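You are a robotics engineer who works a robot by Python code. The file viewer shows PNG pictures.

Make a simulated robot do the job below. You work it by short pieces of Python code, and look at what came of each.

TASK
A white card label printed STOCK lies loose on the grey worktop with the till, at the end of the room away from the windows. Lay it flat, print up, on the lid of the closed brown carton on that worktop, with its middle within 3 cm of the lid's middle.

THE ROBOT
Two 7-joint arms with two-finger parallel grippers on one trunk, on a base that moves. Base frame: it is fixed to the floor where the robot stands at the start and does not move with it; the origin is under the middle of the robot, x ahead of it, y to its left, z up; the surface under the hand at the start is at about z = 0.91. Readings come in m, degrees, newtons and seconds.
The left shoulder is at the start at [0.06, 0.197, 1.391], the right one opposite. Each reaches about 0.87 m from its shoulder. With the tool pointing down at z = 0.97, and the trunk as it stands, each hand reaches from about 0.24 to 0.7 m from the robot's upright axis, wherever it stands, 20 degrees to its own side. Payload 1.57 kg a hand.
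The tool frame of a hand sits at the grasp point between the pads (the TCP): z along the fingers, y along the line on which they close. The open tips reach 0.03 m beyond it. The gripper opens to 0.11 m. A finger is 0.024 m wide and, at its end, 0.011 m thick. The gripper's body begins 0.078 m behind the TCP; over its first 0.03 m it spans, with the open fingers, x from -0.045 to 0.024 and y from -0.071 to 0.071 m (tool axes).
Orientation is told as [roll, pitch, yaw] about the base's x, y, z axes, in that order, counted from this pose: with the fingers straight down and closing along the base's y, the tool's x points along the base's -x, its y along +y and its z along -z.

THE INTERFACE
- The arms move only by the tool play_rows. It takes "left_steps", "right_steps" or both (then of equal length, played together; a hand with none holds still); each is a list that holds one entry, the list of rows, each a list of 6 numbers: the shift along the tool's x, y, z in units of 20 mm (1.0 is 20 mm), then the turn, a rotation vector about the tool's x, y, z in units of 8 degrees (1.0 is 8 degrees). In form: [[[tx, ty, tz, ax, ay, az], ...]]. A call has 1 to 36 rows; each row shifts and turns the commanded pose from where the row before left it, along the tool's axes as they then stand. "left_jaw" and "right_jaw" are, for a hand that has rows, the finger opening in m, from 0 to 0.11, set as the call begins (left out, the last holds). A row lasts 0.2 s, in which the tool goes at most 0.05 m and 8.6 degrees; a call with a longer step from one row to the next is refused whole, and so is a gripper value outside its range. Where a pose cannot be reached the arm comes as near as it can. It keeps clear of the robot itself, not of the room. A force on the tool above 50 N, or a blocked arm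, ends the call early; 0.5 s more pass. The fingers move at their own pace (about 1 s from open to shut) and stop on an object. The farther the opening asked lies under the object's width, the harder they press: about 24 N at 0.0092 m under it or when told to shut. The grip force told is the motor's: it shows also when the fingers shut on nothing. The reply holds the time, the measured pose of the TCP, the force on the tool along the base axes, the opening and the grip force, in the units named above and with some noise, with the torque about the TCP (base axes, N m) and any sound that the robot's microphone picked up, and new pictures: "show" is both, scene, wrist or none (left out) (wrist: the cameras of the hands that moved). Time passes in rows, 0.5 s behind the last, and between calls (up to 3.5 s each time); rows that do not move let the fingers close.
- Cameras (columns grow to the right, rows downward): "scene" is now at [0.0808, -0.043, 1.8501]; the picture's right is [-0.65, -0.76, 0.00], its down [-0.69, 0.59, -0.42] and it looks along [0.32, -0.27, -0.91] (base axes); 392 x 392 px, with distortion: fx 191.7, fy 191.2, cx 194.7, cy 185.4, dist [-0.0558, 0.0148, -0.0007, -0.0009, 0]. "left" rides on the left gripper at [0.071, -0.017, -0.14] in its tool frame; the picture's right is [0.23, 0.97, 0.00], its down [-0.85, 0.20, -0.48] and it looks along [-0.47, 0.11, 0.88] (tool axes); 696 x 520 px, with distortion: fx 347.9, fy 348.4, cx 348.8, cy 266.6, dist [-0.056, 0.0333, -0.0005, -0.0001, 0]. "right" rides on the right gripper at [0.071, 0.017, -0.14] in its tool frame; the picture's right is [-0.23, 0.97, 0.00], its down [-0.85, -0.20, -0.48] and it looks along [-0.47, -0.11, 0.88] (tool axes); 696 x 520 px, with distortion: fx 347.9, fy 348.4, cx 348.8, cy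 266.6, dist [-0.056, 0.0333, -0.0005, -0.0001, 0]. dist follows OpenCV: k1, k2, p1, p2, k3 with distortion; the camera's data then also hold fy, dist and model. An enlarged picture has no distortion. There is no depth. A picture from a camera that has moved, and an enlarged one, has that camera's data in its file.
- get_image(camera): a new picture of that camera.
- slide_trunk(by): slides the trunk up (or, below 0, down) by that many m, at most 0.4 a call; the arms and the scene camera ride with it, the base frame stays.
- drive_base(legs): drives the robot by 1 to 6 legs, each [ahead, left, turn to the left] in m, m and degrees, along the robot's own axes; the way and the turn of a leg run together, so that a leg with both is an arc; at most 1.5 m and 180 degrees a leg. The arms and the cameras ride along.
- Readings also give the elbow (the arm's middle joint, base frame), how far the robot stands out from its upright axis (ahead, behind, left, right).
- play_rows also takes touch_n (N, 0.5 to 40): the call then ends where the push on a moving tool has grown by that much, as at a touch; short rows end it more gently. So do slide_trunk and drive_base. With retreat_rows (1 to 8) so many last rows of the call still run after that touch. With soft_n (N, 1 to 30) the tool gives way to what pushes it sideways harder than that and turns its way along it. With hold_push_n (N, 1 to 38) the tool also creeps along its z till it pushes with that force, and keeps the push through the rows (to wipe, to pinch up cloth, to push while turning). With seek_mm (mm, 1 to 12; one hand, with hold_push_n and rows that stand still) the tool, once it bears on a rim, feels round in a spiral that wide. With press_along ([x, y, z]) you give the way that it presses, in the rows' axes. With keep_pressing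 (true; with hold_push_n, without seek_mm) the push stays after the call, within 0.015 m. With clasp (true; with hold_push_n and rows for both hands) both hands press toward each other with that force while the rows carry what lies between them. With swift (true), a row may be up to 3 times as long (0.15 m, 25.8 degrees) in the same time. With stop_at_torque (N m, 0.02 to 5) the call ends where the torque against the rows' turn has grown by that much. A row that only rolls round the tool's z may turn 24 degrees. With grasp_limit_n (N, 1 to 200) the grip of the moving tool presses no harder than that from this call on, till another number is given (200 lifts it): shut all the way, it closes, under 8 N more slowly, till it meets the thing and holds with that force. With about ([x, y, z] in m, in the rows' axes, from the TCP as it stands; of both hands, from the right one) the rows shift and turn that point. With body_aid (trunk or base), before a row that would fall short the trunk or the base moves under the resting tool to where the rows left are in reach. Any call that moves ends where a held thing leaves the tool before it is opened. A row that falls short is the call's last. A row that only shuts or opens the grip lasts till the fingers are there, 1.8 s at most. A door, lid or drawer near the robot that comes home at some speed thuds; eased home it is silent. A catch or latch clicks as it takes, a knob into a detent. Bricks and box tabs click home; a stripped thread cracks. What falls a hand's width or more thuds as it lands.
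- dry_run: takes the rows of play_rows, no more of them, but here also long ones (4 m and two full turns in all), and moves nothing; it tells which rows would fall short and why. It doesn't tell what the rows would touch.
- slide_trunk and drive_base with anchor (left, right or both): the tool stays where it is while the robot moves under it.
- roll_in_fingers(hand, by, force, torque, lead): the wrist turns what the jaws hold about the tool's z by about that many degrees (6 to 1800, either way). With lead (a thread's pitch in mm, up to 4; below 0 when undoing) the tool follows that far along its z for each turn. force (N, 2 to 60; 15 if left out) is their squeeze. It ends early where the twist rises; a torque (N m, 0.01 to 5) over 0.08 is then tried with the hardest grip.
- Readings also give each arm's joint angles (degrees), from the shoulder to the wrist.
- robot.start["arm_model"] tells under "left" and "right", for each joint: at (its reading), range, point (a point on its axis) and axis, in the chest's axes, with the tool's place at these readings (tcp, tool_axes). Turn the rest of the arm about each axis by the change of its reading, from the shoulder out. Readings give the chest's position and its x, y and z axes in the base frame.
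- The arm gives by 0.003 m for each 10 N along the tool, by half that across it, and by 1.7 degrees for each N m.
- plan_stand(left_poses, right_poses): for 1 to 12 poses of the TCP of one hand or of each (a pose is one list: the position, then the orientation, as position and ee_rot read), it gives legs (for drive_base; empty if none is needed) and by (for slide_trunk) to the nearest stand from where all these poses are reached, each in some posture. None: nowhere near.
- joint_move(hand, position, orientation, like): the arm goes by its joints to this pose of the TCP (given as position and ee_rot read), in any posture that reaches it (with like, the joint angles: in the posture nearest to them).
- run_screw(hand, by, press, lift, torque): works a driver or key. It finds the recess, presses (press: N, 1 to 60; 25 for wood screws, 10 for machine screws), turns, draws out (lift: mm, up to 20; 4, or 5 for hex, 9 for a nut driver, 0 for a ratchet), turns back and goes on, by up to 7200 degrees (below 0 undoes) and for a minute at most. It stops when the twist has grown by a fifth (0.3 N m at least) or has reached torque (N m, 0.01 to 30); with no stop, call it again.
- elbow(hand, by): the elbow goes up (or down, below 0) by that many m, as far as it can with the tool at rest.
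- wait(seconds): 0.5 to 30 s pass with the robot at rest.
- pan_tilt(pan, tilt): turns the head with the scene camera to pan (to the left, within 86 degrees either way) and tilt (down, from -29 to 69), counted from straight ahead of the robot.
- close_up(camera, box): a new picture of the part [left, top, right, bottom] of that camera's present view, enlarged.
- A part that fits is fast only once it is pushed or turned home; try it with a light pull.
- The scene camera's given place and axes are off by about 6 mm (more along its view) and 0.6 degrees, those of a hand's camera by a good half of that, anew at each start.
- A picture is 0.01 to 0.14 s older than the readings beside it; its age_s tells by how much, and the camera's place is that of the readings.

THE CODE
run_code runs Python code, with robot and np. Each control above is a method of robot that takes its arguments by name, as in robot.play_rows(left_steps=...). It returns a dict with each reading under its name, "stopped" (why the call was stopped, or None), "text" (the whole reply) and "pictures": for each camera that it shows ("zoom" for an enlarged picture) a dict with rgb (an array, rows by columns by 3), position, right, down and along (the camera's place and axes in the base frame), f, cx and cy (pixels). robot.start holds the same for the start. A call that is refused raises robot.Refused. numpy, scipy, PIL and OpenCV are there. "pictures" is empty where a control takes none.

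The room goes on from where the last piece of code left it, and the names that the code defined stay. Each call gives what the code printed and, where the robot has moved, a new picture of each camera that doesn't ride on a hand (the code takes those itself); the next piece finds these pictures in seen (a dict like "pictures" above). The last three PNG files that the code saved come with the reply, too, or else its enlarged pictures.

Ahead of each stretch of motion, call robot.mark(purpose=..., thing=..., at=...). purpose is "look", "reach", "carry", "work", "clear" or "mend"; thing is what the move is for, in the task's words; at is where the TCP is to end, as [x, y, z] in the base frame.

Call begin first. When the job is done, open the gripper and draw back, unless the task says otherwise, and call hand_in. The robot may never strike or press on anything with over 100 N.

Request:
begin()

```text
The code runs in /workdir/runs/start0.
t: 0.0
left_position: [0.449, 0.0224, 1.3344]
left_ee_rot: [0.1, 0.2, 0.0]
left_wrist_force: [-0.6, -0.9, 0.9]
left_wrist_torque: [-0.02, 0.0, -0.03]
left_grip_width: 0.1103
left_gripper_force: 0.0
left_joint angles: [-19.3, 17.9, 5.8, 96.9, -2.0, 65.3, 25.7]
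left_elbow: [0.1767, 0.153, 1.6781]
right_position: [0.3375, -0.4093, 1.337]
right_ee_rot: [0.1, 0.0, 0.0]
right_wrist_force: [-0.1, -0.4, -0.2]
right_wrist_torque: [0.0, 0.02, 0.02]
right_grip_width: 0.1102
right_gripper_force: 0.2
right_joint angles: [8.8, 4.7, -30.0, 114.4, 2.7, 61.4, -40.1]
right_elbow: [0.1144, -0.2227, 1.7008]
trunk travel left (down, up): [-0.886, 0.104]
robot x, y, heading: [0.0005, -0.0016, 0.2]
stands out: [0.5, 0.326, 0.294, 0.481]
chest position: [0.0018, -0.002, 1.3898]
chest axes: [[1.0, 0.0, -0.0017], [0.0, 1.0, 0.0012], [0.0017, -0.0012, 1.0]]
head pan, tilt: [-40.5, 65.2]
at 0 s; pictures: scene
```

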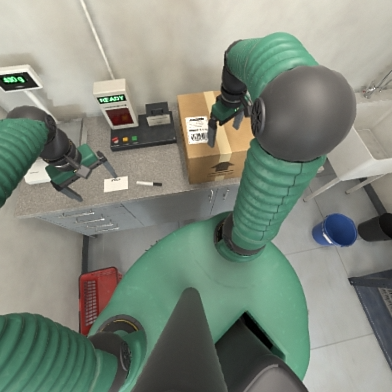

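```python
import numpy as np, cv2
from PIL import Image
print(robot.start.keys())
def save(p,name,scale=1):
    im=Image.fromarray(p['rgb'])
    if scale!=1: im=im.resize((int(im.width*scale),int(im.height*scale)),Image.LANCZOS)
    im.save(name)
def meta(p): return {k:(np.round(v,4).tolist() if isinstance(v,(np.ndarray,list)) else v) for k,v in p.items() if k!='rgb'}
s0=robot.start['pictures']['scene']; print(meta(s0))
z=robot.close_up(camera='scene',box=[60,60,270,230])['pictures']['zoom']; save(z,'z.png'); print(meta(z),z['rgb'].shape)
l=robot.get_image(camera='left')['pictures']['left']; save(l,'l.png'); print(meta(l))
r=robot.get_image(camera='right')['pictures']['right']; save(r,'r.png'); print(meta(r))
print(robot.start['arm_model'])
```

```text
dict_keys(['stopped', 'text', 't', 'left_position', 'left_ee_rot', 'left_wrist_force', 'left_wrist_torque', 'left_grip_width', 'left_gripper_force', 'left_joint angles', 'left_elbow', 'right_position', 'right_ee_rot', 'right_wrist_force', 'right_wrist_torque', 'right_grip_width', 'right_gripper_force', 'right_joint angles', 'right_elbow', 'trunk travel left (down, up)', 'robot x, y, heading', 'stands out', 'chest position', 'chest axes', 'head pan, tilt', 'pictures', 'arm_model'])
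{'position': [0.0808, -0.043, 1.8501], 'right': [-0.65, -0.7599, 0.0002], 'down': [-0.6908, 0.5908, -0.4168], 'along': [0.3166, -0.2711, -0.909], 'f': 191.7, 'cx': 194.7, 'cy': 185.4, 'fy': 191.2, 'dist': [-0.0558, 0.0148, -0.0007, -0.0009, 0.0], 'model': 'radial', 'age_s': 0.035}
{'position': [0.0808, -0.043, 1.8501], 'right': [-0.65, -0.7599, 0.0002], 'down': [-0.6908, 0.5908, -0.4168], 'along': [0.3166, -0.2711, -0.909], 'f': 345.2, 'cx': 252.0, 'cy': 272.1, 'age_s': 0.035} (392, 392, 3)
{'position': [0.3787, 0.0043, 1.4749], 'right': [-0.2274, 0.9738, 0.0008], 'down': [0.8563, 0.1996, 0.4764], 'along': [0.4637, 0.109, -0.8793], 'f': 347.9, 'cx': 348.8, 'cy': 266.6, 'fy': 348.4, 'dist': [-0.056, 0.0333, -0.0005, -0.0001, 0.0], 'model': 'radial', 'age_s': 0.041}
{'position': [0.2667, -0.3929, 1.4777], 'right': [0.2257, 0.9741, 0.0008], 'down': [0.8554, -0.1986, 0.4784], 'along': [0.4662, -0.1074, -0.8781], 'f': 347.9, 'cx': 348.8, 'cy': 266.6, 'fy': 348.4, 'dist': [-0.056, 0.0333, -0.0005, -0.0001, 0.0], 'model': 'radial', 'age_s': 0.041}
{'left': {'at': [-19.35, 17.88, 5.81, 96.92, -1.97, 65.26, 25.71], 'range': [[-129.0, 129.0], [-18.0, 155.0], [-147.0, 147.0], [2.0, 147.0], [-164.0, 164.0], [-115.0, 115.0], [-172.0, 172.0]], 'point': [[0.0578, 0.1987, -0.0992], [0.0577, 0.1988, 0.0008], [0.0845, 0.1894, 0.0896], [0.1777, 0.153, 0.2859], [0.2727, 0.1087, 0.2769], [0.445, 0.0257, 0.1894], [0.4452, 0.0256, 0.1194]], 'axis': [[-0.0017, 0.0012, 1.0], [0.3313, 0.9435, -0.0006], [-0.2882, 0.1006, -0.9523], [0.4205, 0.9067, -0.0314], [-0.8193, 0.3944, 0.4162], [0.4337, 0.9011, -0.0002], [-0.0023, 0.0013, 1.0]], 'slides': [False, False, False, False, False, False, False], 'tcp': [0.4456, 0.0254, -0.0536], 'tool_axes': [[-1.0, -0.0001, -0.0023], [-0.0001, 1.0, -0.0013], [0.0023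, -0.0013, -1.0]]}, 'right': {'at': [8.83, 4.73, -30.02, 114.45, 2.71, 61.45, -40.06], 'range': [[-129.0, 129.0], [-18.0, 155.0], [-147.0, 147.0], [2.0, 147.0], [-164.0, 164.0], [-115.0, 115.0], [-172.0, 172.0]], 'point': [[0.0578, -0.1957, -0.0987], [0.0577, -0.1956, 0.0013], [0.0651, -0.1966, 0.0942], [0.11, -0.2214, 0.3084], [0.1906, -0.287, 0.2925], [0.3323, -0.406, 0.1925], [0.3325, -0.4061, 0.1225]], 'axis': [[0.0017, -0.0012, -1.0], [0.1535, 0.9881, -0.0009], [0.0797, -0.0115, 0.9967], [0.6257, 0.779, -0.0411], [0.6734, -0.5659, -0.4756], [0.6436, 0.7654, 0.0004], [0.0023, -0.0014, -1.0]], 'slides': [False, False, False, False, False, False, False], 'tcp': [0.3329, -0.4064, -0.0505], 'tool_axes': [[-1.0, 0.0, -0.0023], [0.0, 1.0, -0.0014], [0.0023, -0.0014, -1.0]]}}
at 0 s; pictures: z.png, l.png, r.png
```

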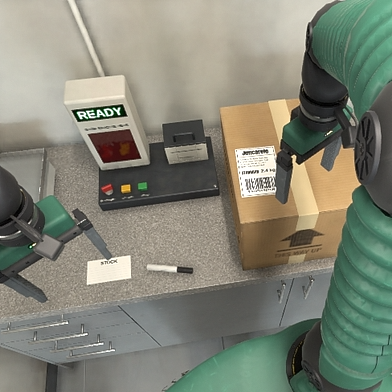

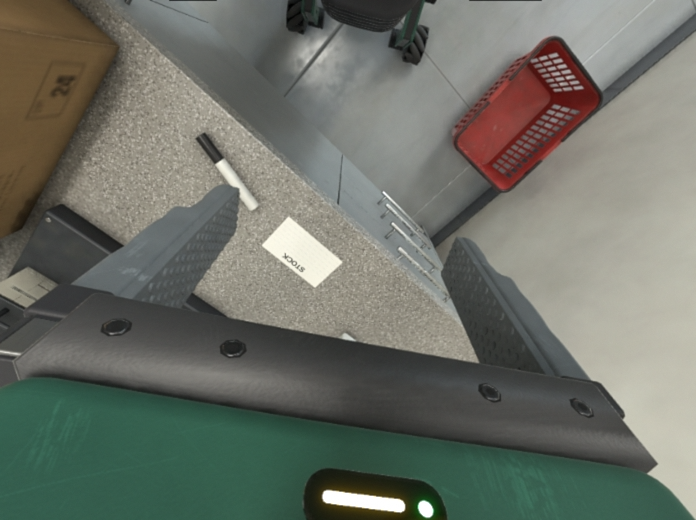

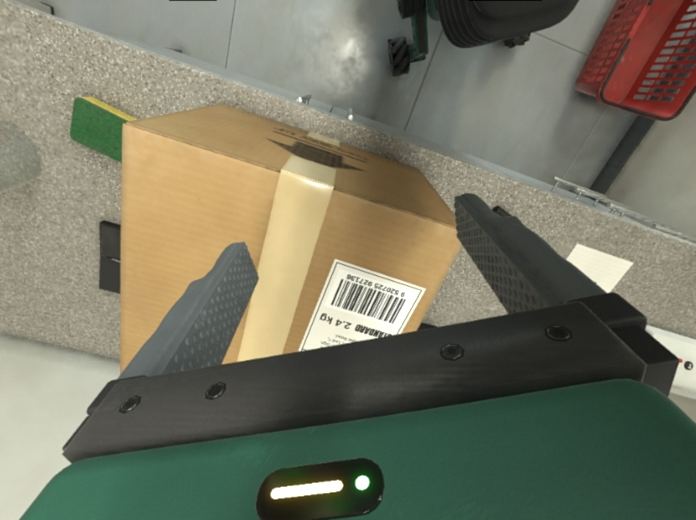

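```python
def ray(p,u,v):
    f=p['f']; fy=p.get('fy',f)
    if 'dist' in p:
        K=np.array([[f,0,p['cx']],[0,fy,p['cy']],[0,0,1]])
        x,y=cv2.undistortPoints(np.array([[[u,v]]],float),K,np.array(p['dist'],float))[0,0]
    else: x,y=(u-p['cx'])/f,(v-p['cy'])/fy
    d=np.array(p['right'])*x+np.array(p['down'])*y+np.array(p['along'])
    return np.array(p['position'],float),d/np.linalg.norm(d)
def onz(p,u,v,z):
    o,d=ray(p,u,v); return o+d*(z-o[2])/d[2]
def tri(obs):
    A=np.zeros((3,3));b=np.zeros(3);rs=[]
    for p,u,v in obs:
        o,d=ray(p,u,v);M=np.eye(3)-np.outer(d,d);A+=M;b+=M@o;rs.append((o,M))
    x=np.linalg.solve(A,b); return x,[float(np.linalg.norm(M@(x-o))) for o,M in rs]
def proj(p,X):
    d=np.array(X,float)-np.array(p['position']); c=np.array([d@np.array(p['right']),d@np.array(p['down']),d@np.array(p['along'])])
    f=p['f']; fy=p.get('fy',f)
    K=np.array([[f,0,p['cx']],[0,fy,p['cy']],[0,0,1]])
    return cv2.projectPoints(c[None],np.zeros(3),np.zeros(3),K,np.array(p.get('dist',[0]*5),float))[0][0,0]
np.set_printoptions(precision=4,suppress=True)
zl=robot.close_up(camera='left',box=[240,190,380,310])['pictures']['zoom']; save(zl,'zl.png'); print(meta(zl),zl['rgb'].shape)
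zs=robot.close_up(camera='scene',box=[85,155,150,220])['pictures']['zoom']; save(zs,'zs.png',2); print(meta(zs),zs['rgb'].shape)
zb=robot.close_up(camera='scene',box=[165,80,275,190])['pictures']['zoom']; save(zb,'zb.png',2); print(meta(zb),zb['rgb'].shape)
```

```text
{'position': [0.3787, 0.0043, 1.4749], 'right': [-0.2274, 0.9738, 0.0008], 'down': [0.8563, 0.1996, 0.4764], 'along': [0.4637, 0.109, -0.8793], 'f': 1491.5, 'cx': 515.8, 'cy': 330.2, 'age_s': 0.041} (517, 696, 3)
{'position': [0.0808, -0.043, 1.8501], 'right': [-0.65, -0.7599, 0.0002], 'down': [-0.6908, 0.5908, -0.4168], 'along': [0.3166, -0.2711, -0.909], 'f': 1123.1, 'cx': 654.3, 'cy': 183.1, 'age_s': 0.035} (392, 392, 3)
{'position': [0.0808, -0.043, 1.8501], 'right': [-0.65, -0.7599, 0.0002], 'down': [-0.6908, 0.5908, -0.4168], 'along': [0.3166, -0.2711, -0.909], 'f': 665.3, 'cx': 105.1, 'cy': 375.5, 'age_s': 0.035} (392, 392, 3)
at 0 s; pictures: zl.png, zs.png, zb.png
```

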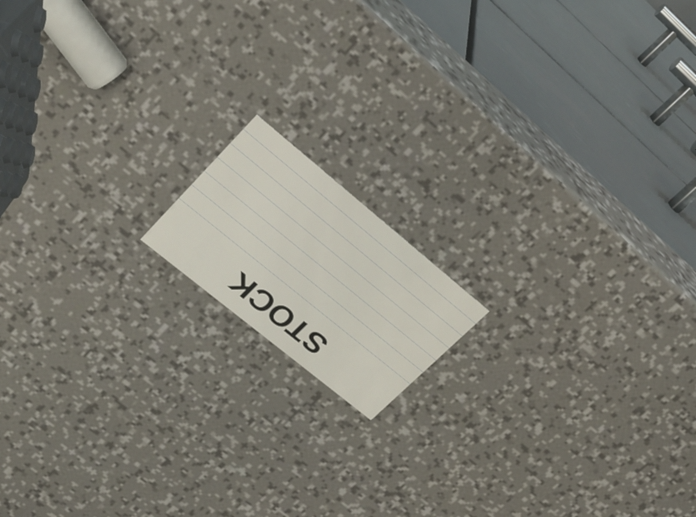

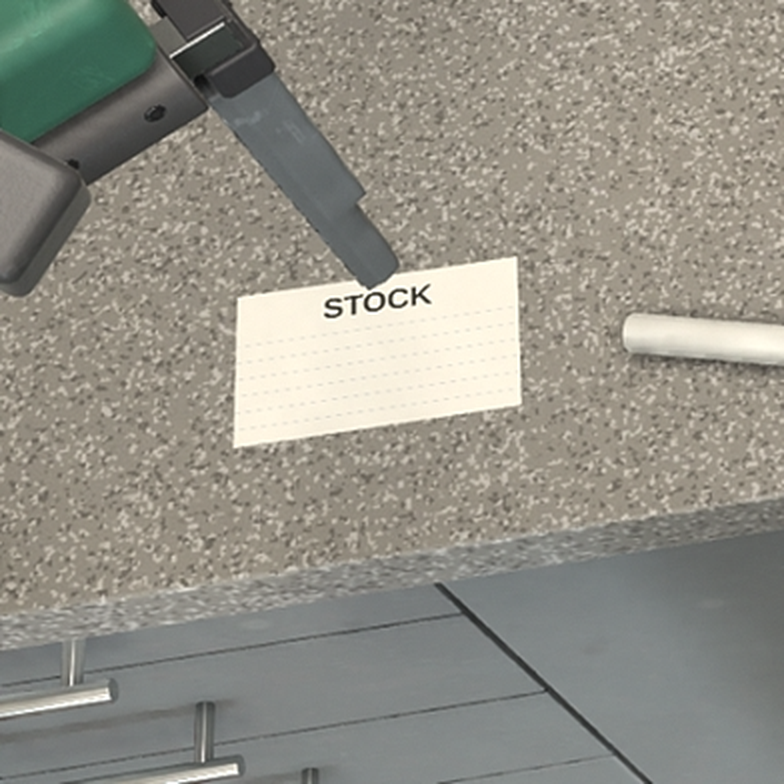

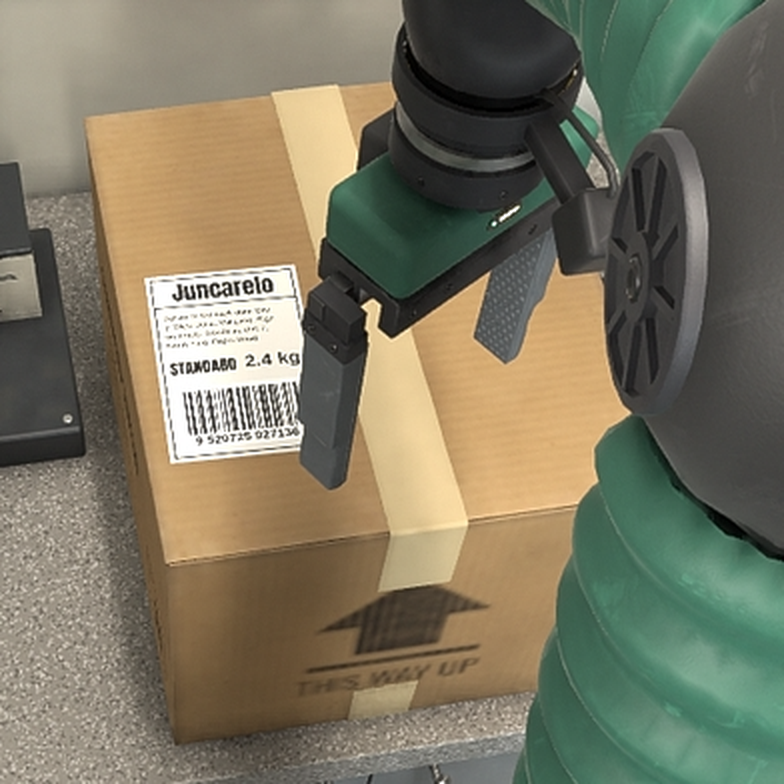

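```python
h=lambda u,v:((u+.5)/2-.5,(v+.5)/2-.5)
cl=[(257,115),(489,311),(372,419),(140,239)]
cs=[h(521,404),h(233,447),h(238,297),h(517,257)]
C=[]
for a,b in zip(cl,cs):
    x,e=tri([(zl,*a),(zs,*b)]);C.append(x);print(x,e,onz(zl,*a,.91),onz(zs,*b,.91))
C=np.array(C); print([np.linalg.norm(C[i]-C[(i+1)%4]) for i in range(4)])
print('edge')
for a in [(367,0),(696,298),(540,165)]: print(onz(zl,*a,.91))
for a in [h(0,614),h(784,492),h(400,553)]: print(onz(zs,*a,.91))
print('box')
print(tri([(zb,*h(165,562)),(r,458,226)]))
print(tri([(zb,*h(390,532)),(r,333,186)]))
print(tri([(zb,*h(467,521)),(r,281,171)]))
print(tri([(zb,*h(176,743)),(r,420,172)]))
zr=robot.close_up(camera='right',box=[100,70,480,380])['pictures']['zoom']; save(zr,'zr.png'); print(meta(zr),zr['rgb'].shape)
ze=robot.close_up(camera='scene',box=[0,130,200,330])['pictures']['zoom']; save(ze,'ze.png',2)
zl2=robot.close_up(camera='left',box=[170,60,490,340])['pictures']['zoom']; save(zl2,'zl2.png')
```

```text
[ 0.556  -0.0377  1.033 ] [0.000683899355316585, 0.0006838993553166204] [ 0.6049 -0.0486  0.91  ] [ 0.628  -0.0375  0.91  ]
[0.5726 0.046  1.0978] [0.0038977039802799668, 0.0038977039802799945] [0.6701 0.061  0.91  ] [0.6946 0.0731 0.91  ]
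[0.5698 0.013  1.1729] [0.0010592560512922317, 0.0010592560512920634] [0.7349 0.0222 0.91  ] [0.7606 0.0335 0.91  ]
[ 0.6069 -0.0698  1.0383] [0.0036443163117037677, 0.0036443163117036866] [ 0.6701 -0.0881  0.91  ] [ 0.6939 -0.0768  0.91  ]
[np.float64(0.10714647240871869), np.float64(0.08206947516690796), np.float64(0.16229245565142067), np.float64(0.060428582753363075)]
edge
[ 0.5489 -0.0143  0.91  ]
[0.644  0.1455 0.91  ]
[0.6    0.0665 0.91  ]
[0.6905 0.1901 0.91  ]
[ 0.5144 -0.104   0.91  ]
[0.6012 0.0421 0.91  ]
box
(array([ 0.4303, -0.313 ,  1.1506]), [0.009436788380038837, 0.009436788380038945])
(array([ 0.3517, -0.424 ,  1.1723]), [0.005631621082692389, 0.005631621082692231])
(array([ 0.3266, -0.4633,  1.1767]), [0.00495186911624802, 0.004951869116248094])
(array([ 0.4282, -0.3087,  0.9078]), [0.003782725524028649, 0.003782725524028576])
{'position': [0.2667, -0.3929, 1.4777], 'right': [0.2257, 0.9741, 0.0008], 'down': [0.8554, -0.1986, 0.4784], 'along': [0.4662, -0.1074, -0.8781], 'f': 568.3, 'cx': 446.6, 'cy': 327.7, 'age_s': 0.041} (517, 696, 3)
at 0 s; pictures: zr.png, ze.png, zl2.png
```

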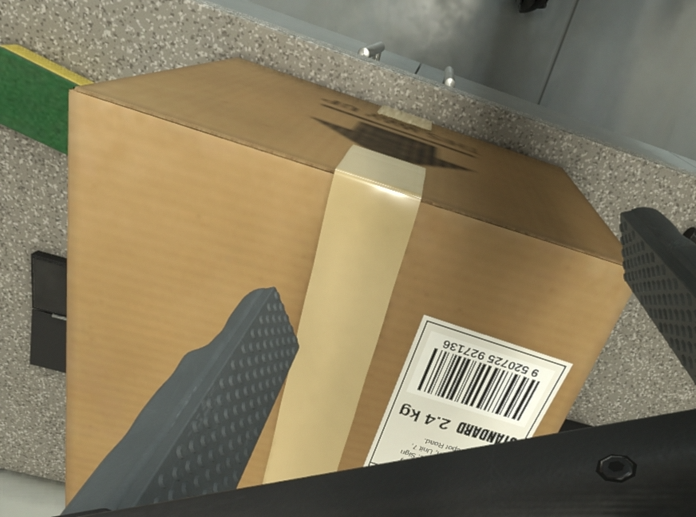

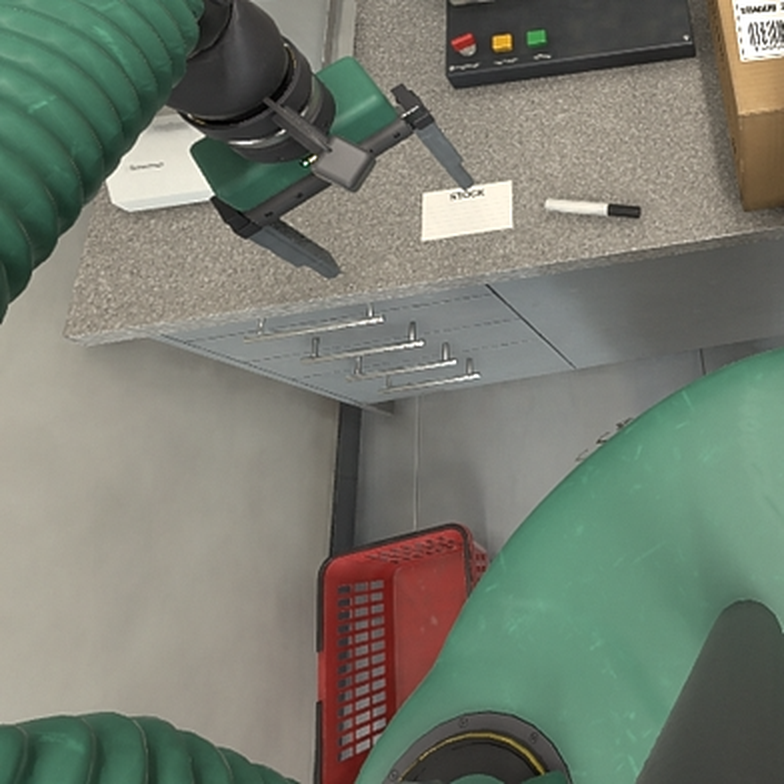

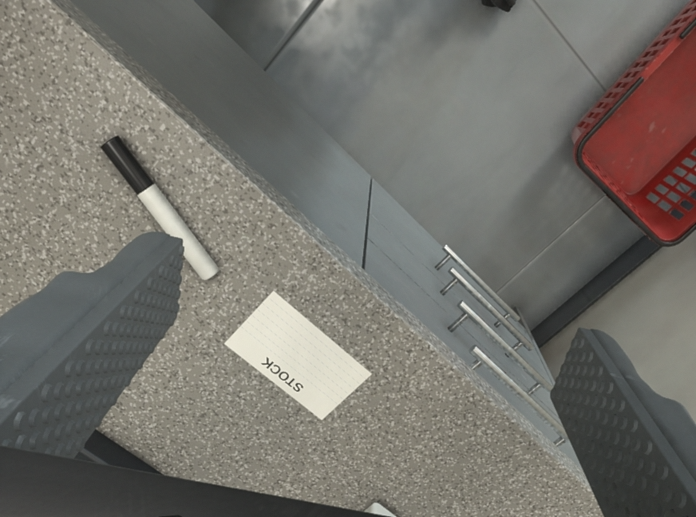

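```python
zr2=robot.close_up(camera='right',box=[530,190,690,310])['pictures']['zoom']; save(zr2,'zr2.png')
zr3=robot.close_up(camera='right',box=[270,140,490,310])['pictures']['zoom']; save(zr3,'zr3.png')
zl3=robot.close_up(camera='left',box=[0,0,330,250])['pictures']['zoom']; save(zl3,'zl3.png')
```

```text
at 0 s; pictures: zr2.png, zr3.png, zl3.png
```

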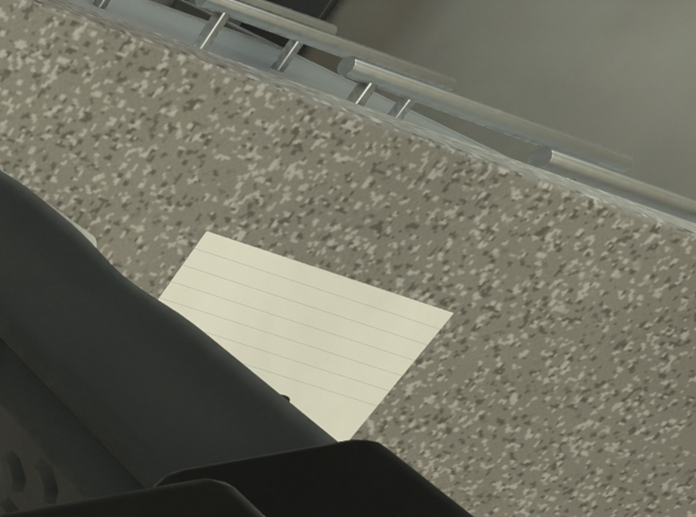

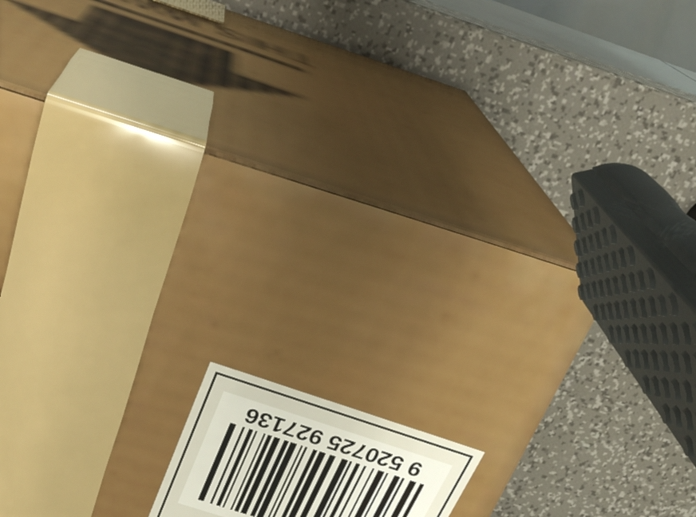

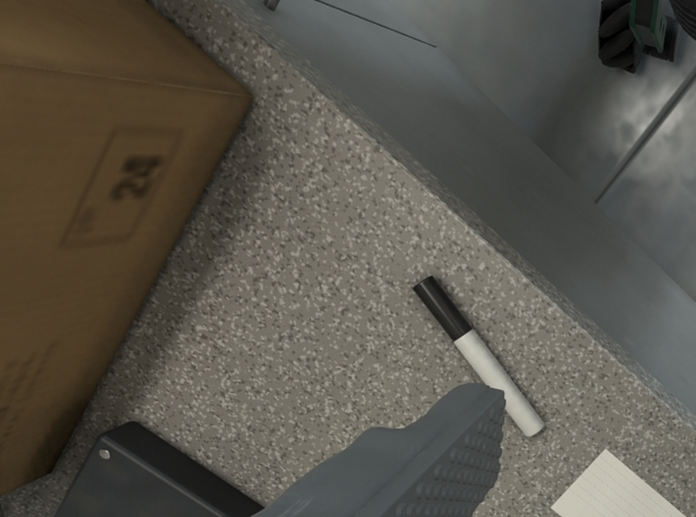

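```python
from scipy.optimize import least_squares
from scipy.spatial.transform import Rotation as Rot
def corr(p,c):
    q=dict(p); M=np.array([p['right'],p['down'],p['along']],float).T
    q['position']=np.array(p['position'])+M@c[:3]; M=M@Rot.from_rotvec(c[3:]).as_matrix()
    q['right'],q['down'],q['along']=M.T; return q
# points: (level, [(cam, pic, u, v)])
P=[('t',[('l',zl,257,115),('s',zs,*cs[0]),('r',zr2,207,232)]),
('t',[('l',zl,489,311),('s',zs,*cs[1]),('r',zr2,453,313)]),
('t',[('l',zl,372,419),('s',zs,*cs[2])]),
('t',[('l',zl,140,239),('s',zs,*cs[3])]),
('t',[('l',zl3,252,97),('s',zb,*h(176,743)),('r',zr3,466,89)]),
('b',[('s',zb,*h(390,532)),('r',zr3,206,150)]),
('b',[('s',zb,*h(467,521)),('r',zr3,46,98)]),
('b',[('s',zb,*h(170,463)),('r',zr3,484,452)]),
]
def unpack(x): return {'s':x[:6],'l':x[6:12],'r':x[12:18]},x[18],x[19],x[20:].reshape(-1,2)
def res(x):
    cc,zt,zb_,XY=unpack(x); out=[]
    for (lv,obs),xy in zip(P,XY):
        X=[*xy,zt if lv=='t' else zb_]
        for c,p,u,v in obs: out+=list((proj(corr(p,cc[c]),X)-[u,v])/1.0)
    out+=list((proj(corr(zb,cc['s']),[*XY[4],zb_])-h(165,562)))
    out+=list(cc['s']/[.004,.004,.007,.007,.007,.007])+list(cc['l']/[.002,.002,.004,.004,.004,.004])+list(cc['r']/[.002,.002,.004,.004,.004,.004])+[(zt-.91)/.005]
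    return np.array(out)
x0=np.r_[np.zeros(18),.91,1.17,np.array([onz(o[0][1],o[0][2],o[0][3],.91 if lv=='t' else 1.17)[:2] for lv,o in P]).ravel()]
so=least_squares(res,x0,x_scale=.01); CC,zt,zlid,XY=unpack(so.x); print(CC,zt,zlid,XY,np.round(so.fun,1))
ZL=corr(zl,CC['l']);ZB=corr(zb,CC['s']);ZR=corr(zr,CC['r']);ZS=corr(zs,CC['s'])
E=np.array([onz(ZL,*a,zt) for a in [(367,0),(696,298),(540,165)]]+[onz(ZS,*a,zt) for a in [h(0,614),h(784,492),h(400,553)]]+[onz(corr(zr3,CC['r']),*a,zt) for a in [(430,0),(696,103)]])
u_,s_,vt=np.linalg.svd(E-E.mean(0)); T=vt[0]*np.sign(vt[0][1]); N=np.array([T[1],-T[0],0]); UP=np.array([0,0,1.])
print('T',T,'N',N,np.degrees(np.arctan2(N[1],N[0])),E@N)
nt=lambda X:np.array([X[:2]@N[:2],X[:2]@T[:2]])
print('card',[nt(x) for x in XY[:4]])
for nm,p,a in [('FL',ZB,h(165,562)),('BL',ZB,h(86,117)),('FR',ZR,(70,90)),('tapeB1',ZB,h(272,92)),('tapeB2',ZB,h(338,85)),('tapeF1',ZB,h(390,532)),('tapeF2',ZB,h(467,521))]:
    X=onz(p,*a,zlid); print(nm,X,nt(X))
ZL3=corr(zl3,CC['l'])
print('marker',nt(onz(ZL3,536,430,zt+.008)),nt(onz(ZL3,422,281,zt+.008)))
print('handle',tri([(ZL,661,10),(corr(zr2,CC['r']),346,68)]), tri([(corr(zl2,CC['l']),475,348),(corr(zr2,CC['r']),540,156),(ZS,*h(112,690))]))
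```

```text
{'s': array([ 0.0045,  0.0001,  0.0042, -0.006 ,  0.0084, -0.0011]), 'l': array([ 0.0005,  0.0022,  0.004 , -0.0068,  0.0005,  0.004 ]), 'r': array([-0.0005, -0.0015, -0.0012, -0.    ,  0.0022, -0.005 ])} 0.9140312920103081 1.173978782341817 [[ 0.6099 -0.0454]
 [ 0.6749  0.0631]
 [ 0.7393  0.0244]
 [ 0.6741 -0.0846]
 [ 0.4151 -0.3101]
 [ 0.3462 -0.4252]
 [ 0.3214 -0.4664]
 [ 0.4692 -0.3575]] [-0.3  0.7 -0.2 -0.2 -0.1 -0.9  0.  -0.2  0.2 -0.   0.2  0.3 -0.1  0.
 -0.2  0.3  0.1  0.   0.2 -0.2  0.5 -0.5 -0.5  1.1 -0.1  1.  -0.7 -0.4
 -0.1 -0.2 -0.2 -0.4 -0.  -0.1  0.2 -0.1  0.1  0.   1.4  0.3  1.1  0.
  0.6 -0.9  1.2 -0.2  0.3  1.1  1.  -1.7  0.1  1.  -0.2 -0.8 -0.3 -0.
  0.6 -1.3  0.8]
T [0.5171 0.8559 0.    ] N [ 0.8559 -0.5171  0.    ] -31.136921545761783 [0.4801 0.4798 0.4825 0.482  0.4835 0.4822 0.4798 0.4831]
card [array([0.5455, 0.2765]), array([0.545, 0.403]), array([0.6202, 0.4032]), array([0.6208, 0.2762])]
FL [ 0.4165 -0.3092  1.174 ] [ 0.5163 -0.0493]
BL [ 0.7351 -0.5028  1.174 ] [ 0.8891 -0.0502]
FR [ 0.2541 -0.582   1.174 ] [ 0.5185 -0.3667]
tapeB1 [ 0.6691 -0.6198  1.174 ] [ 0.8932 -0.1845]
tapeB2 [ 0.6439 -0.6607  1.174 ] [ 0.8928 -0.2326]
tapeF1 [ 0.3453 -0.4254  1.174 ] [ 0.5155 -0.1856]
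tapeF2 [ 0.3208 -0.4663  1.174 ] [ 0.5157 -0.2332]
marker [0.5686 0.2242] [0.5342 0.0951]
handle (array([0.598 , 0.1153, 0.7623]), [0.025339196033625673, 0.025339196033625642]) (array([0.6757, 0.1858, 0.7963]), [0.0017784456876424612, 0.0003409262886761902, 0.0015266803351241176])
at 0 s; pictures: none, as the robot has not moved
```

```python
from scipy.spatial.transform import Slerp
R0=np.diag([-1.,1,-1])
def Rof(rpy): return Rot.from_euler('xyz',rpy,degrees=True).as_matrix()@R0
def rpy(R): return Rot.from_matrix(R@R0.T).as_euler('xyz',degrees=True)
W=lambda n,t,z:N*n+T*t+UP*z
def Rv(th,head=0,roll=0):
    # tool z along the heading, pitched th below level; roll 0: fingers close in the upright plane
    d=Rot.from_euler('z',head,degrees=True).apply(N); th=np.radians(th)
    z=d*np.cos(th)-UP*np.sin(th); y=-d*np.sin(th)-UP*np.cos(th)
    return np.c_[np.cross(y,z),y,z]@Rot.from_euler('z',roll,degrees=True).as_matrix()
def rows_of(poses):
    out=[]
    for (p,R),(q,S) in zip(poses[:-1],poses[1:]):
        out.append([float(v) for v in np.r_[R.T@(q-p)/.02,np.degrees(Rot.from_matrix(R.T@S).as_rotvec())/8]])
    return out
def bez(pts,s):
    pts=[np.array(p,float) for p in pts]
    while len(pts)>1: pts=[a*(1-s)+b*s for a,b in zip(pts[:-1],pts[1:])]
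    return pts[0]
def ease(n,ramp=3):
    w=np.array([min(1,(i+1)/(ramp+.5),(n-i)/(ramp+.5)) for i in range(n)]); return np.r_[0,np.cumsum(w)/w.sum()].clip(0,1)
def path(pts,Ra,Rb,n,ramp=3):
    sl=Slerp([0,1],Rot.from_matrix([Ra,Rb])); return [(bez(pts,s),sl(s).as_matrix()) for s in ease(n,ramp)]
def mx(rows): a=np.array(rows); return np.linalg.norm(a[:,:3],axis=1).max()*.02,np.linalg.norm(a[:,3:],axis=1).max()*8
def pose(rd,hand='left'): return np.array(rd[hand+'_position']),Rof(rd[hand+'_ee_rot'])
AM=robot.start['arm_model']
def fk(q,hand='left'):
    m=AM[hand];R=np.eye(3);t=np.zeros(3);ax=[];pt=[]
    for i in range(7):
        a=R@np.array(m['axis'][i]);a/=np.linalg.norm(a);p=R@np.array(m['point'][i])+t;ax.append(a);pt.append(p)
        Q=Rot.from_rotvec(a*np.radians(q[i]-m['at'][i])).as_matrix();R=Q@R;t=Q@(t-p)+p
    x=R@np.array(m['tcp'])+t
    return x,R@np.array(m['tool_axes']).T,np.array([np.r_[np.cross(a,x-p),a] for a,p in zip(ax,pt)]).T,pt
def follow(q,poses,chest=np.array([0.0018,-.002,1.3898]),yaw=0,hand='left'):
    Y=Rot.from_euler('z',yaw,degrees=True).as_matrix();q=np.array(q,float);out=[];lim=np.array(AM[hand]['range'])
    for p,R in poses:
        for k in range(60):
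            x,S,J,_=fk(q,hand);e=np.r_[Y.T@(p-chest)-x,Rot.from_matrix(Y.T@R@S.T).as_rotvec()]
            q=np.clip(q+np.degrees(.4*J.T@np.linalg.solve(J@J.T+1e-4*np.eye(6),e)),lim[:,0],lim[:,1])
        out.append(np.r_[q,np.linalg.norm(e)*1000])
    return np.array(out)
p0,Rs=pose(robot.start)
for roll in (0,90):
    Rsl=Rv(55,0,roll); tip=W(.597,.34,zt+.008); a=tip-Rsl[:,2]*.03; b=a-N*.092
    g=W(.4465,.34,zt)
    ps=path([p0,a+UP*.1,a],Rs,Rsl,12,0)+path([a,b],Rsl,Rsl,3,0)[1:]+path([b,b+UP*.04,W(.40,.34,zt+.06),g-N*.04],Rsl,Rv(0),12,0)[1:]+[(g,Rv(0))]+path([g,W(.42,.34,1.1),W(.5,.3,1.3)],Rv(0),Rv(20),7,0)[1:]
    print(roll,Rsl[:,1]@T);print(np.round(follow(robot.start['left_joint angles'],ps))[::2])
    print(robot.dry_run(left_steps=[rows_of(ps)])['text'])
L=corr(l,CC['l'])
print('basket',onz(L,555,38,.2),onz(L,455,145,.2),onz(L,520,58,0),'wheels',onz(L,415,60,.05),onz(L,295,28,.05))
print('bucket',onz(s0,315,235,0),onz(s0,325,228,.25),'stool',onz(s0,350,280,0),onz(s0,350,280,.3))
zf=robot.close_up(camera='left',box=[150,160,290,280])['pictures']['zoom']; save(zf,'zf.png')
zf=robot.close_up(camera='scene',box=[198,105,256,160])['pictures']['zoom']; save(zf,'zf2.png',2)
```

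```text
0 -2.5775979029773852e-17
[[-19.  19.   6.  96.  -2.  66.  26.   0.]
 [-17.  33.   4.  92.   2.  51.  29.   0.]
 [-15.  47.   4.  85.   6.  39.  32.   0.]
 [-13.  59.   5.  77.  10.  29.  35.   0.]
 [-11.  70.   7.  70.  15.  20.  38.   0.]
 [ -9.  78.  10.  65.  19.  11.  40.   0.]
 [ -6.  86.  16.  63.  21.   0.  41.   0.]
 [  5.  81.  24.  82.  14. -12.  37.   0.]
 [ 15.  82.  31.  93.   4. -23.  37.   0.]
 [ 25.  87.  36. 100. -10. -33.  37.   0.]
 [ 34.  94.  38. 103. -27. -41.  39.   0.]
 [ 41. 103.  36. 102. -45. -47.  43.   0.]
 [ 45. 111.  33.  96. -63. -53.  51.   0.]
 [ 44. 120.  30.  83. -77. -62.  61.   0.]
 [ 36. 127.  36.  66. -80. -64.  69.   0.]
 [ 47. 108.  38. 102. -65. -56.  49.   0.]
 [ 48.  90.  48. 122. -39. -52.  36.   0.]
 [ 44.  67.  62. 130.  -9. -47.  33.   0.]]
left hand would fall short: row 27, 28 (row 27: the arm would meet the robot's body; short by 0.003 m and 1.0 degrees; another posture of the arm reaches the last pose; with body_aid the robot looks for a place from which the rows are in reach)
90 1.0000000000000002
[[-19.  19.   6.  96.  -2.  66.  26.   0.]
 [-18.  32.   5.  93.  -5.  49.  20.   0.]
 [-17.  46.   6.  87.  -7.  36.  15.   0.]
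 [-15.  58.   7.  80.  -9.  26.  10.   0.]
 [-13.  69.   8.  72. -12.  17.   4.   0.]
 [-10.  78.  12.  66. -15.   8.  -2.   0.]
 [ -6.  86.  16.  63. -20.   0.  -8.   0.]
 [ -4.  79.  12.  82. -19. -12.  -8.   0.]
 [  5.  77.  17.  92. -24. -20.  -6.   0.]
 [ 22.  83.  29.  95. -36. -24.  -0.   0.]
 [ 36.  93.  37.  97. -51. -27.   8.   0.]
 [ 49. 105.  41.  96. -70. -29.  22.   0.]
 [ 54. 115.  38.  91. -86. -39.  42.   0.]
 [ 54. 125.  37.  80. -93. -51.  58.   0.]
 [ 45. 132.  44.  66. -94. -54.  69.   0.]
 [ 59. 119.  46. 102. -72. -41.  41.   0.]
 [ 57. 101.  55. 122. -37. -43.  20.   0.]
 [ 49.  78.  69. 130.  -3. -45.  17.   0.]]
left hand would fall short: row 27, 28 (row 27: the arm would meet the robot's body; short by 0.003 m and 2.0 degrees; another posture of the arm reaches the last pose; with body_aid the robot looks for a place from which the rows are in reach)
basket [0.1276 0.6124 0.2   ] [0.503  0.4229 0.2   ] [0.1737 0.6122 0.    ] wheels [0.274  0.2275 0.05  ] [ 0.2752 -0.2041  0.05  ]
bucket [-0.4383 -1.1372  0.    ] [-0.3916 -1.1055  0.25  ] stool [-0.8927 -1.0452  0.    ] [-0.7349 -0.8827  0.3   ]
at 0 s; pictures: scene, zf.png, zf2.png
```

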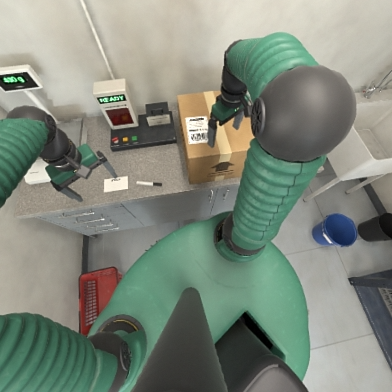

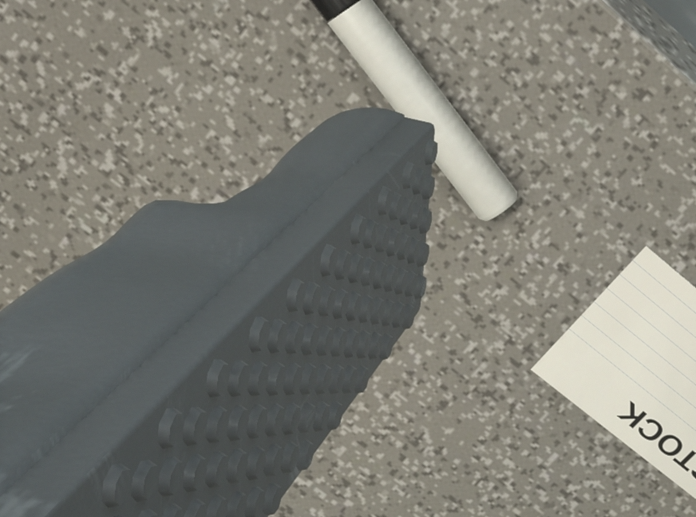

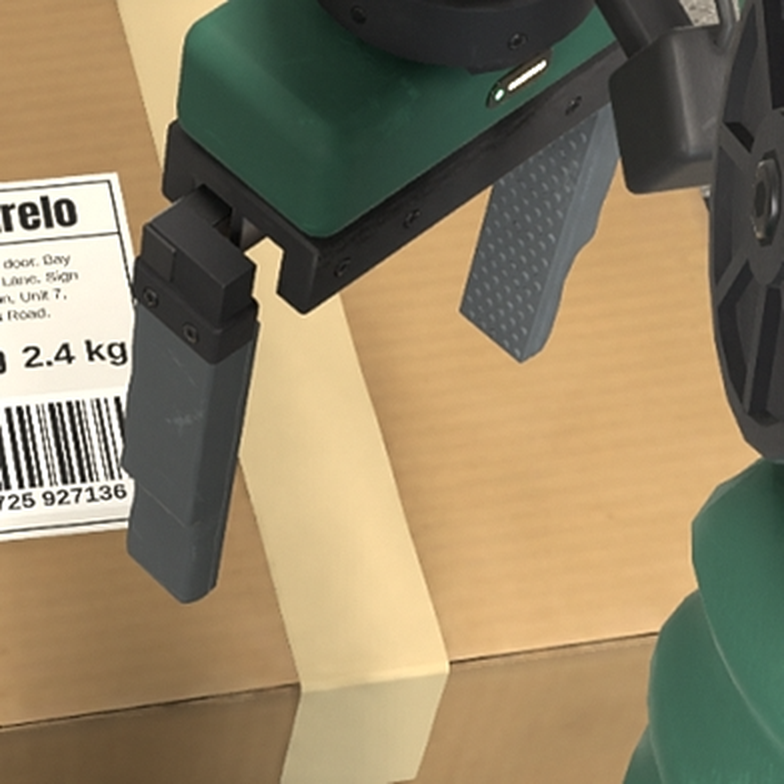

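```python
NE=.4815
Rsl=Rv(48,0,90); ctc=np.array([.012,0,.03])
a=W(.597,.34,zt)-Rsl@ctc; b=a-N*.09
print(a,nt(a))
for hd in (0,-10):
    Rg=Rv(0,hd); g=W(NE-.006,.34,zt)-Rg[:,2]*.03
    ps=path([p0,a+UP*.12,a],Rs,Rsl,10,0)+path([a,b],Rsl,Rsl,3,0)[1:]+path([b,b+UP*.035,W(.41,.345,zt+.06),g-N*.032],Rsl,Rg,13,0)[1:]+[(g,Rg)]+path([g,W(.43,.34,1.1),W(.5,.3,1.3)],Rg,Rv(20,hd),7,0)[1:]
    print(hd,robot.dry_run(left_steps=[rows_of(ps)])['text'])
    print(np.round(follow(robot.start['left_joint angles'],ps))[[10,13,20,26,27,-1]])
Rp=Rv(42,-10); pp=W(.703-.03,-.209,zlid+.056)
print(robot.plan_stand(left_poses=[[*map(float,pp),*map(float,rpy(Rp))]])['text'])
```

```text
[ 0.6773 -0.0119  0.9444] [0.5858 0.34  ]
0 left hand would fall short: row 26, 27 (row 26: the arm would meet the robot's body; short by 0.005 m and 3.0 degrees; another posture of the arm reaches the last pose; with body_aid the robot looks for a place from which the rows are in reach)
[[ -5.  87.  16.  65. -24. -10.  -5.   0.]
 [ -3.  79.  10.  90. -21. -28.  -8.   0.]
 [ 34.  97.  30.  94. -62. -43.  27.   0.]
 [ 41. 126.  32.  72. -82. -66.  67.   0.]
 [ 36. 127.  36.  66. -81. -63.  69.   0.]
 [ 42.  55.  68. 127.   6. -39.  33.   0.]]
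-10 left hand would fall short: row 27 (row 27: the arm would meet the robot's body; short by 0.033 m and 1.0 degrees; another posture of the arm reaches the last pose; with body_aid the robot looks for a place from which the rows are in reach)
[[ -5.  87.  16.  65. -24. -10.  -5.   0.]
 [ -3.  79.  10.  90. -21. -28.  -8.   0.]
 [ 38.  98.  34.  91. -76. -34.  35.   0.]
 [ 41. 124.  31.  66. -95. -63.  80.   0.]
 [ 36. 125.  35.  60. -94. -61.  83.   0.]
 [ 44.  52.  63. 124. -18. -26.  52.   0.]]
legs: [[0.0, -0.3, 0.0]]
by: 0.0
at 0 s; pictures: scene
```

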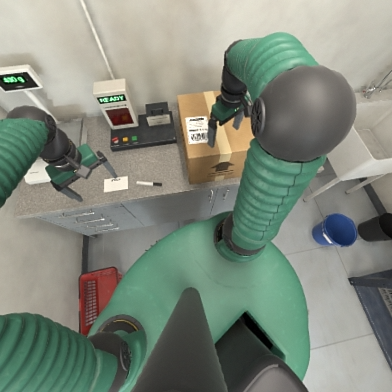

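```python
for drop in (.04,.06,.08):
  for hd in (0,-10):
    Rg=Rv(0,hd); g=W(NE-.002,.34,zt-.005)-Rg[:,2]*.03
    ps=path([p0-UP*drop,a+UP*.12,a],Rs,Rsl,10,0)+path([a,b],Rsl,Rsl,3,0)[1:]+path([b,b+UP*.035,W(.41,.345,zt+.06),g-N*.04],Rsl,Rg,13,0)[1:]+[(g,Rg)]+path([g,W(.43,.34,1.1),W(.5,.3,1.3)],Rg,Rv(20,hd),7,0)[1:]
    print(drop,hd,robot.dry_run(left_steps=[rows_of(ps)])['text'])
```

```text
0.04 0 every row is in reach
0.04 -10 every row is in reach
0.06 0 every row is in reach
0.06 -10 every row is in reach
0.08 0 every row is in reach
0.08 -10 every row is in reach
at 0 s; pictures: scene
```

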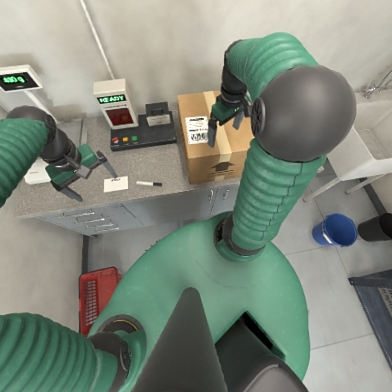

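```python
fl=lambda v:[float(x) for x in v]
def brief(rd,hand='left'):
    p,R=pose(rd,hand); print('stopped',rd['stopped'],'| nt',nt(p),'z',p[2],'rot',rd[hand+'_ee_rot'],'F',rd[hand+'_wrist_force'],'w',rd[hand+'_grip_width'],rd[hand+'_gripper_force'],'q',rd[hand+'_joint angles'],'chest',rd['chest position'],'right',rd['right_position'])
robot.mark(purpose='reach',thing='white card label printed STOCK',at=fl(a))
rd=robot.slide_trunk(by=-.06); brief(rd)
p,R=pose(rd)
pre=a+UP*.018
rows=rows_of(path([p,pre+UP*.11,pre],R,Rsl,14)); print(mx(rows))
rd=robot.play_rows(left_steps=[rows],left_jaw=.036,show='wrist'); brief(rd); print(rd['text'])
l1=rd['pictures']['left']; save(l1,'l1.png')
```

```text
stopped None | nt [0.3732 0.2507] z 1.275 rot [0.1, 0.2, 0.0] F [0.0, 0.0, -0.4] w 0.1103 0.1 q [-19.4, 17.9, 5.9, 96.7, -2.0, 65.5, 25.8] chest [0.0018, -0.0017, 1.3302] right [0.3365, -0.4089, 1.2767]
(np.float64(0.04586174046745773), np.float64(4.553522300344046))
stopped None | nt [0.5864 0.3402] z 0.9641 rot [0.1, -41.9, -31.3] F [0.2, 0.3, -1.2] w 0.0361 0.1 q [-4.6, 72.7, 15.2, 78.2, -19.4, -9.3, -6.8] chest [0.0039, -0.0011, 1.3292] right [0.337, -0.409, 1.2763]
t: 5.1
left_position: [0.6778, -0.012, 0.9641]
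left_ee_rot: [0.1, -41.9, -31.3]
left_wrist_force: [0.2, 0.3, -1.2]
left_wrist_torque: [0.02, -0.01, -0.01]
left_grip_width: 0.0361
left_gripper_force: 0.1
left_joint angles: [-4.6, 72.7, 15.2, 78.2, -19.4, -9.3, -6.8]
left_elbow: [0.3647, 0.1645, 1.3935]
right_position: [0.337, -0.409, 1.2763]
right_ee_rot: [0.1, 0.0, 0.0]
right_wrist_force: [0.5, -0.2, -0.2]
right_wrist_torque: [-0.01, -0.01, 0.0]
right_grip_width: 0.1102
right_gripper_force: 0.1
right_joint angles: [9.3, 4.6, -29.6, 114.4, 2.7, 61.6, -40.1]
right_elbow: [0.1126, -0.2248, 1.6378]
left joints allow a turn about the tool's z of: [110.0, -310.0]
trunk travel left (down, up): [-0.826, 0.164]
robot x, y, heading: [0.0005, -0.0016, 0.2]
stands out: [0.718, 0.326, 0.294, 0.481]
chest position: [0.0039, -0.0011, 1.3292]
chest axes: [[1.0, 0.0, -0.0023], [0.0, 1.0, 0.0011], [0.0023, -0.0011, 1.0]]
head pan, tilt: [-40.5, 65.2]
at 5 s; pictures: scene, l1.png
```

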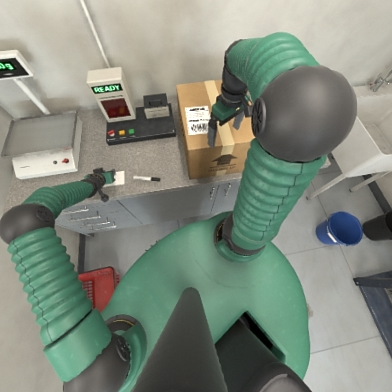

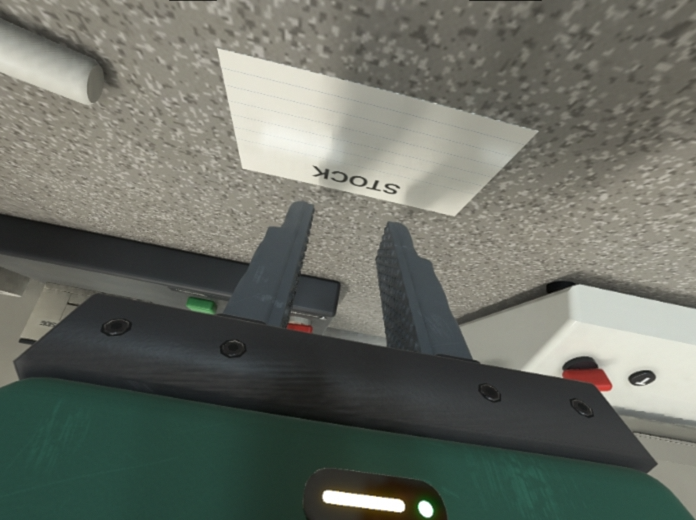

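```python
L1=corr(l1,CC['l'])
c1=[(217.5,48.5),(538,130.5),(455,215.5),(242,168)]
for u,v in zip(c1,cl):
    x,e=tri([(L1,*u),(ZL,*v)]); x2,e2=tri([(l1,*u),(zl,*v)]); print(nt(x),x[2],np.round(e,4),nt(onz(L1,*u,zt)),'raw',nt(x2),x2[2])
p,R=pose(rd)
for s in(-1,1): print(proj(L1,p+R@[.012,s*.018,.03]),proj(l1,p+R@[.012,s*.018,.03]))
```

```text
[0.5448 0.2761] 0.9138319293037821 [0.0005 0.0005] [0.5442 0.276 ] raw [0.5438 0.2716] 0.9078056766321845
[0.5458 0.4042] 0.9115949876883659 [0.0004 0.0004] [0.5434 0.4027] raw [0.5403 0.3998] 0.911516725651243
[0.6204 0.4037] 0.9133627387188086 [0.0003 0.0003] [0.6193 0.4035] raw [0.6168 0.4007] 0.9105184562614373
[0.6211 0.276 ] 0.9132253798498959 [0.0002 0.0002] [0.6196 0.2762] raw [0.6203 0.2719] 0.9086113874608686
[319.5681 195.7799] [321.7731 203.9038]
[389.3695 211.3592] [389.8565 219.2529]
at 5 s; pictures: none, as the robot has not moved
```

```python
p,R=pose(rd)
dn=R.T@(-UP)
rows=[fl(np.r_[dn*d/.02,0,0,0]) for d in [.004,.004,.004,.003]+[.0015]*9]
rd=robot.play_rows(left_steps=[rows],touch_n=2.5,show='wrist'); brief(rd); print(rd['left_wrist_torque'])
l2=rd['pictures']['left']; save(l2,'l2.png')
p,R=pose(rd); print(p+R@ctc, nt(p+R@ctc))
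```

```text
stopped stopped in row 12 (left hand): the force on the tool changed by as much as was asked; the commanded pose now lies on the row's line, as far along as the tool got | nt [0.5846 0.3423] z 0.9401 rot [0.0, -42.2, -31.1] F [0.4, -0.2, -0.1] w 0.0361 0.1 q [-4.1, 76.5, 15.6, 75.9, -20.4, -10.8, -7.3] chest [0.0041, -0.0012, 1.3292] right [0.3379, -0.4099, 1.2767]
[-0.03, 0.0, 0.0]
[ 0.687  -0.0151  0.9098] [0.5959 0.3423]
at 8 s; pictures: scene, l2.png
```

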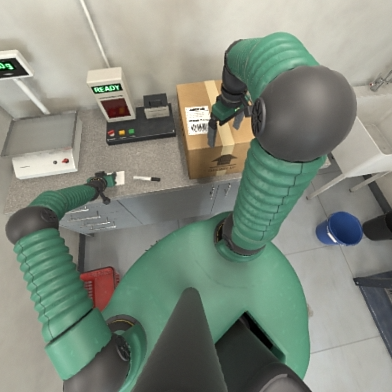

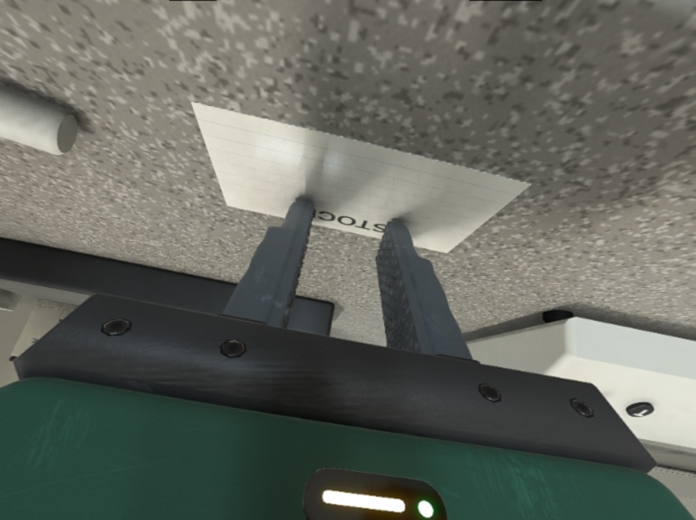

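```python
p,R=pose(rd)
robot.mark(purpose='work',thing='white card label printed STOCK',at=fl(p-N*.09))
rows=rows_of(path([p,p-N*.068],R,R,11,2)); print(mx(rows))
rd=robot.play_rows(left_steps=[rows],hold_push_n=4,press_along=fl(R.T@(-UP)),keep_pressing=True,show='wrist'); brief(rd); print(rd['text'][:600])
l3=rd['pictures']['left']; save(l3,'l3.png')
p,R=pose(rd); print(p+R@ctc, nt(p+R@ctc))
```

```text
(np.float64(0.00723404255319155), np.float64(0.0))
stopped None | nt [0.5163 0.3412] z 0.9413 rot [-0.1, -42.6, -31.1] F [-0.5, -1.4, 4.1] w 0.0361 0.0 q [-1.3, 70.3, 12.7, 94.5, -19.6, -23.6, -8.9] chest [0.0027, -0.0019, 1.3295] right [0.3364, -0.4095, 1.2769]
t: 10.6
left_position: [0.6184, 0.0251, 0.9413]
left_ee_rot: [-0.1, -42.6, -31.1]
left_wrist_force: [-0.5, -1.4, 4.1]
left_still pressing with: 4
left_wrist_torque: [-0.04, -0.07, 0.0]
left_grip_width: 0.0361
left_gripper_force: 0.0
left_joint angles: [-1.3, 70.3, 12.7, 94.5, -19.6, -23.6, -8.9]
left_elbow: [0.3631, 0.1809, 1.4029]
right_position: [0.3364, -0.4095, 1.2769]
right_ee_rot: [0.1, 0.0, 0.0]
right_wrist_force: [-0.2, -0.7, 0.1]
right_wrist_torque: [-0.03, 0.0, 0.03]
right_grip_width: 0.1102
right_gripper_force: 0.1
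right_joint angles: [9.3, 4.7, -29.6, 114.4, 2.7, 61.6, -40.1]
right
[0.6282 0.0191 0.9111] [0.5278 0.3412]
at 11 s; pictures: scene, l3.png
```

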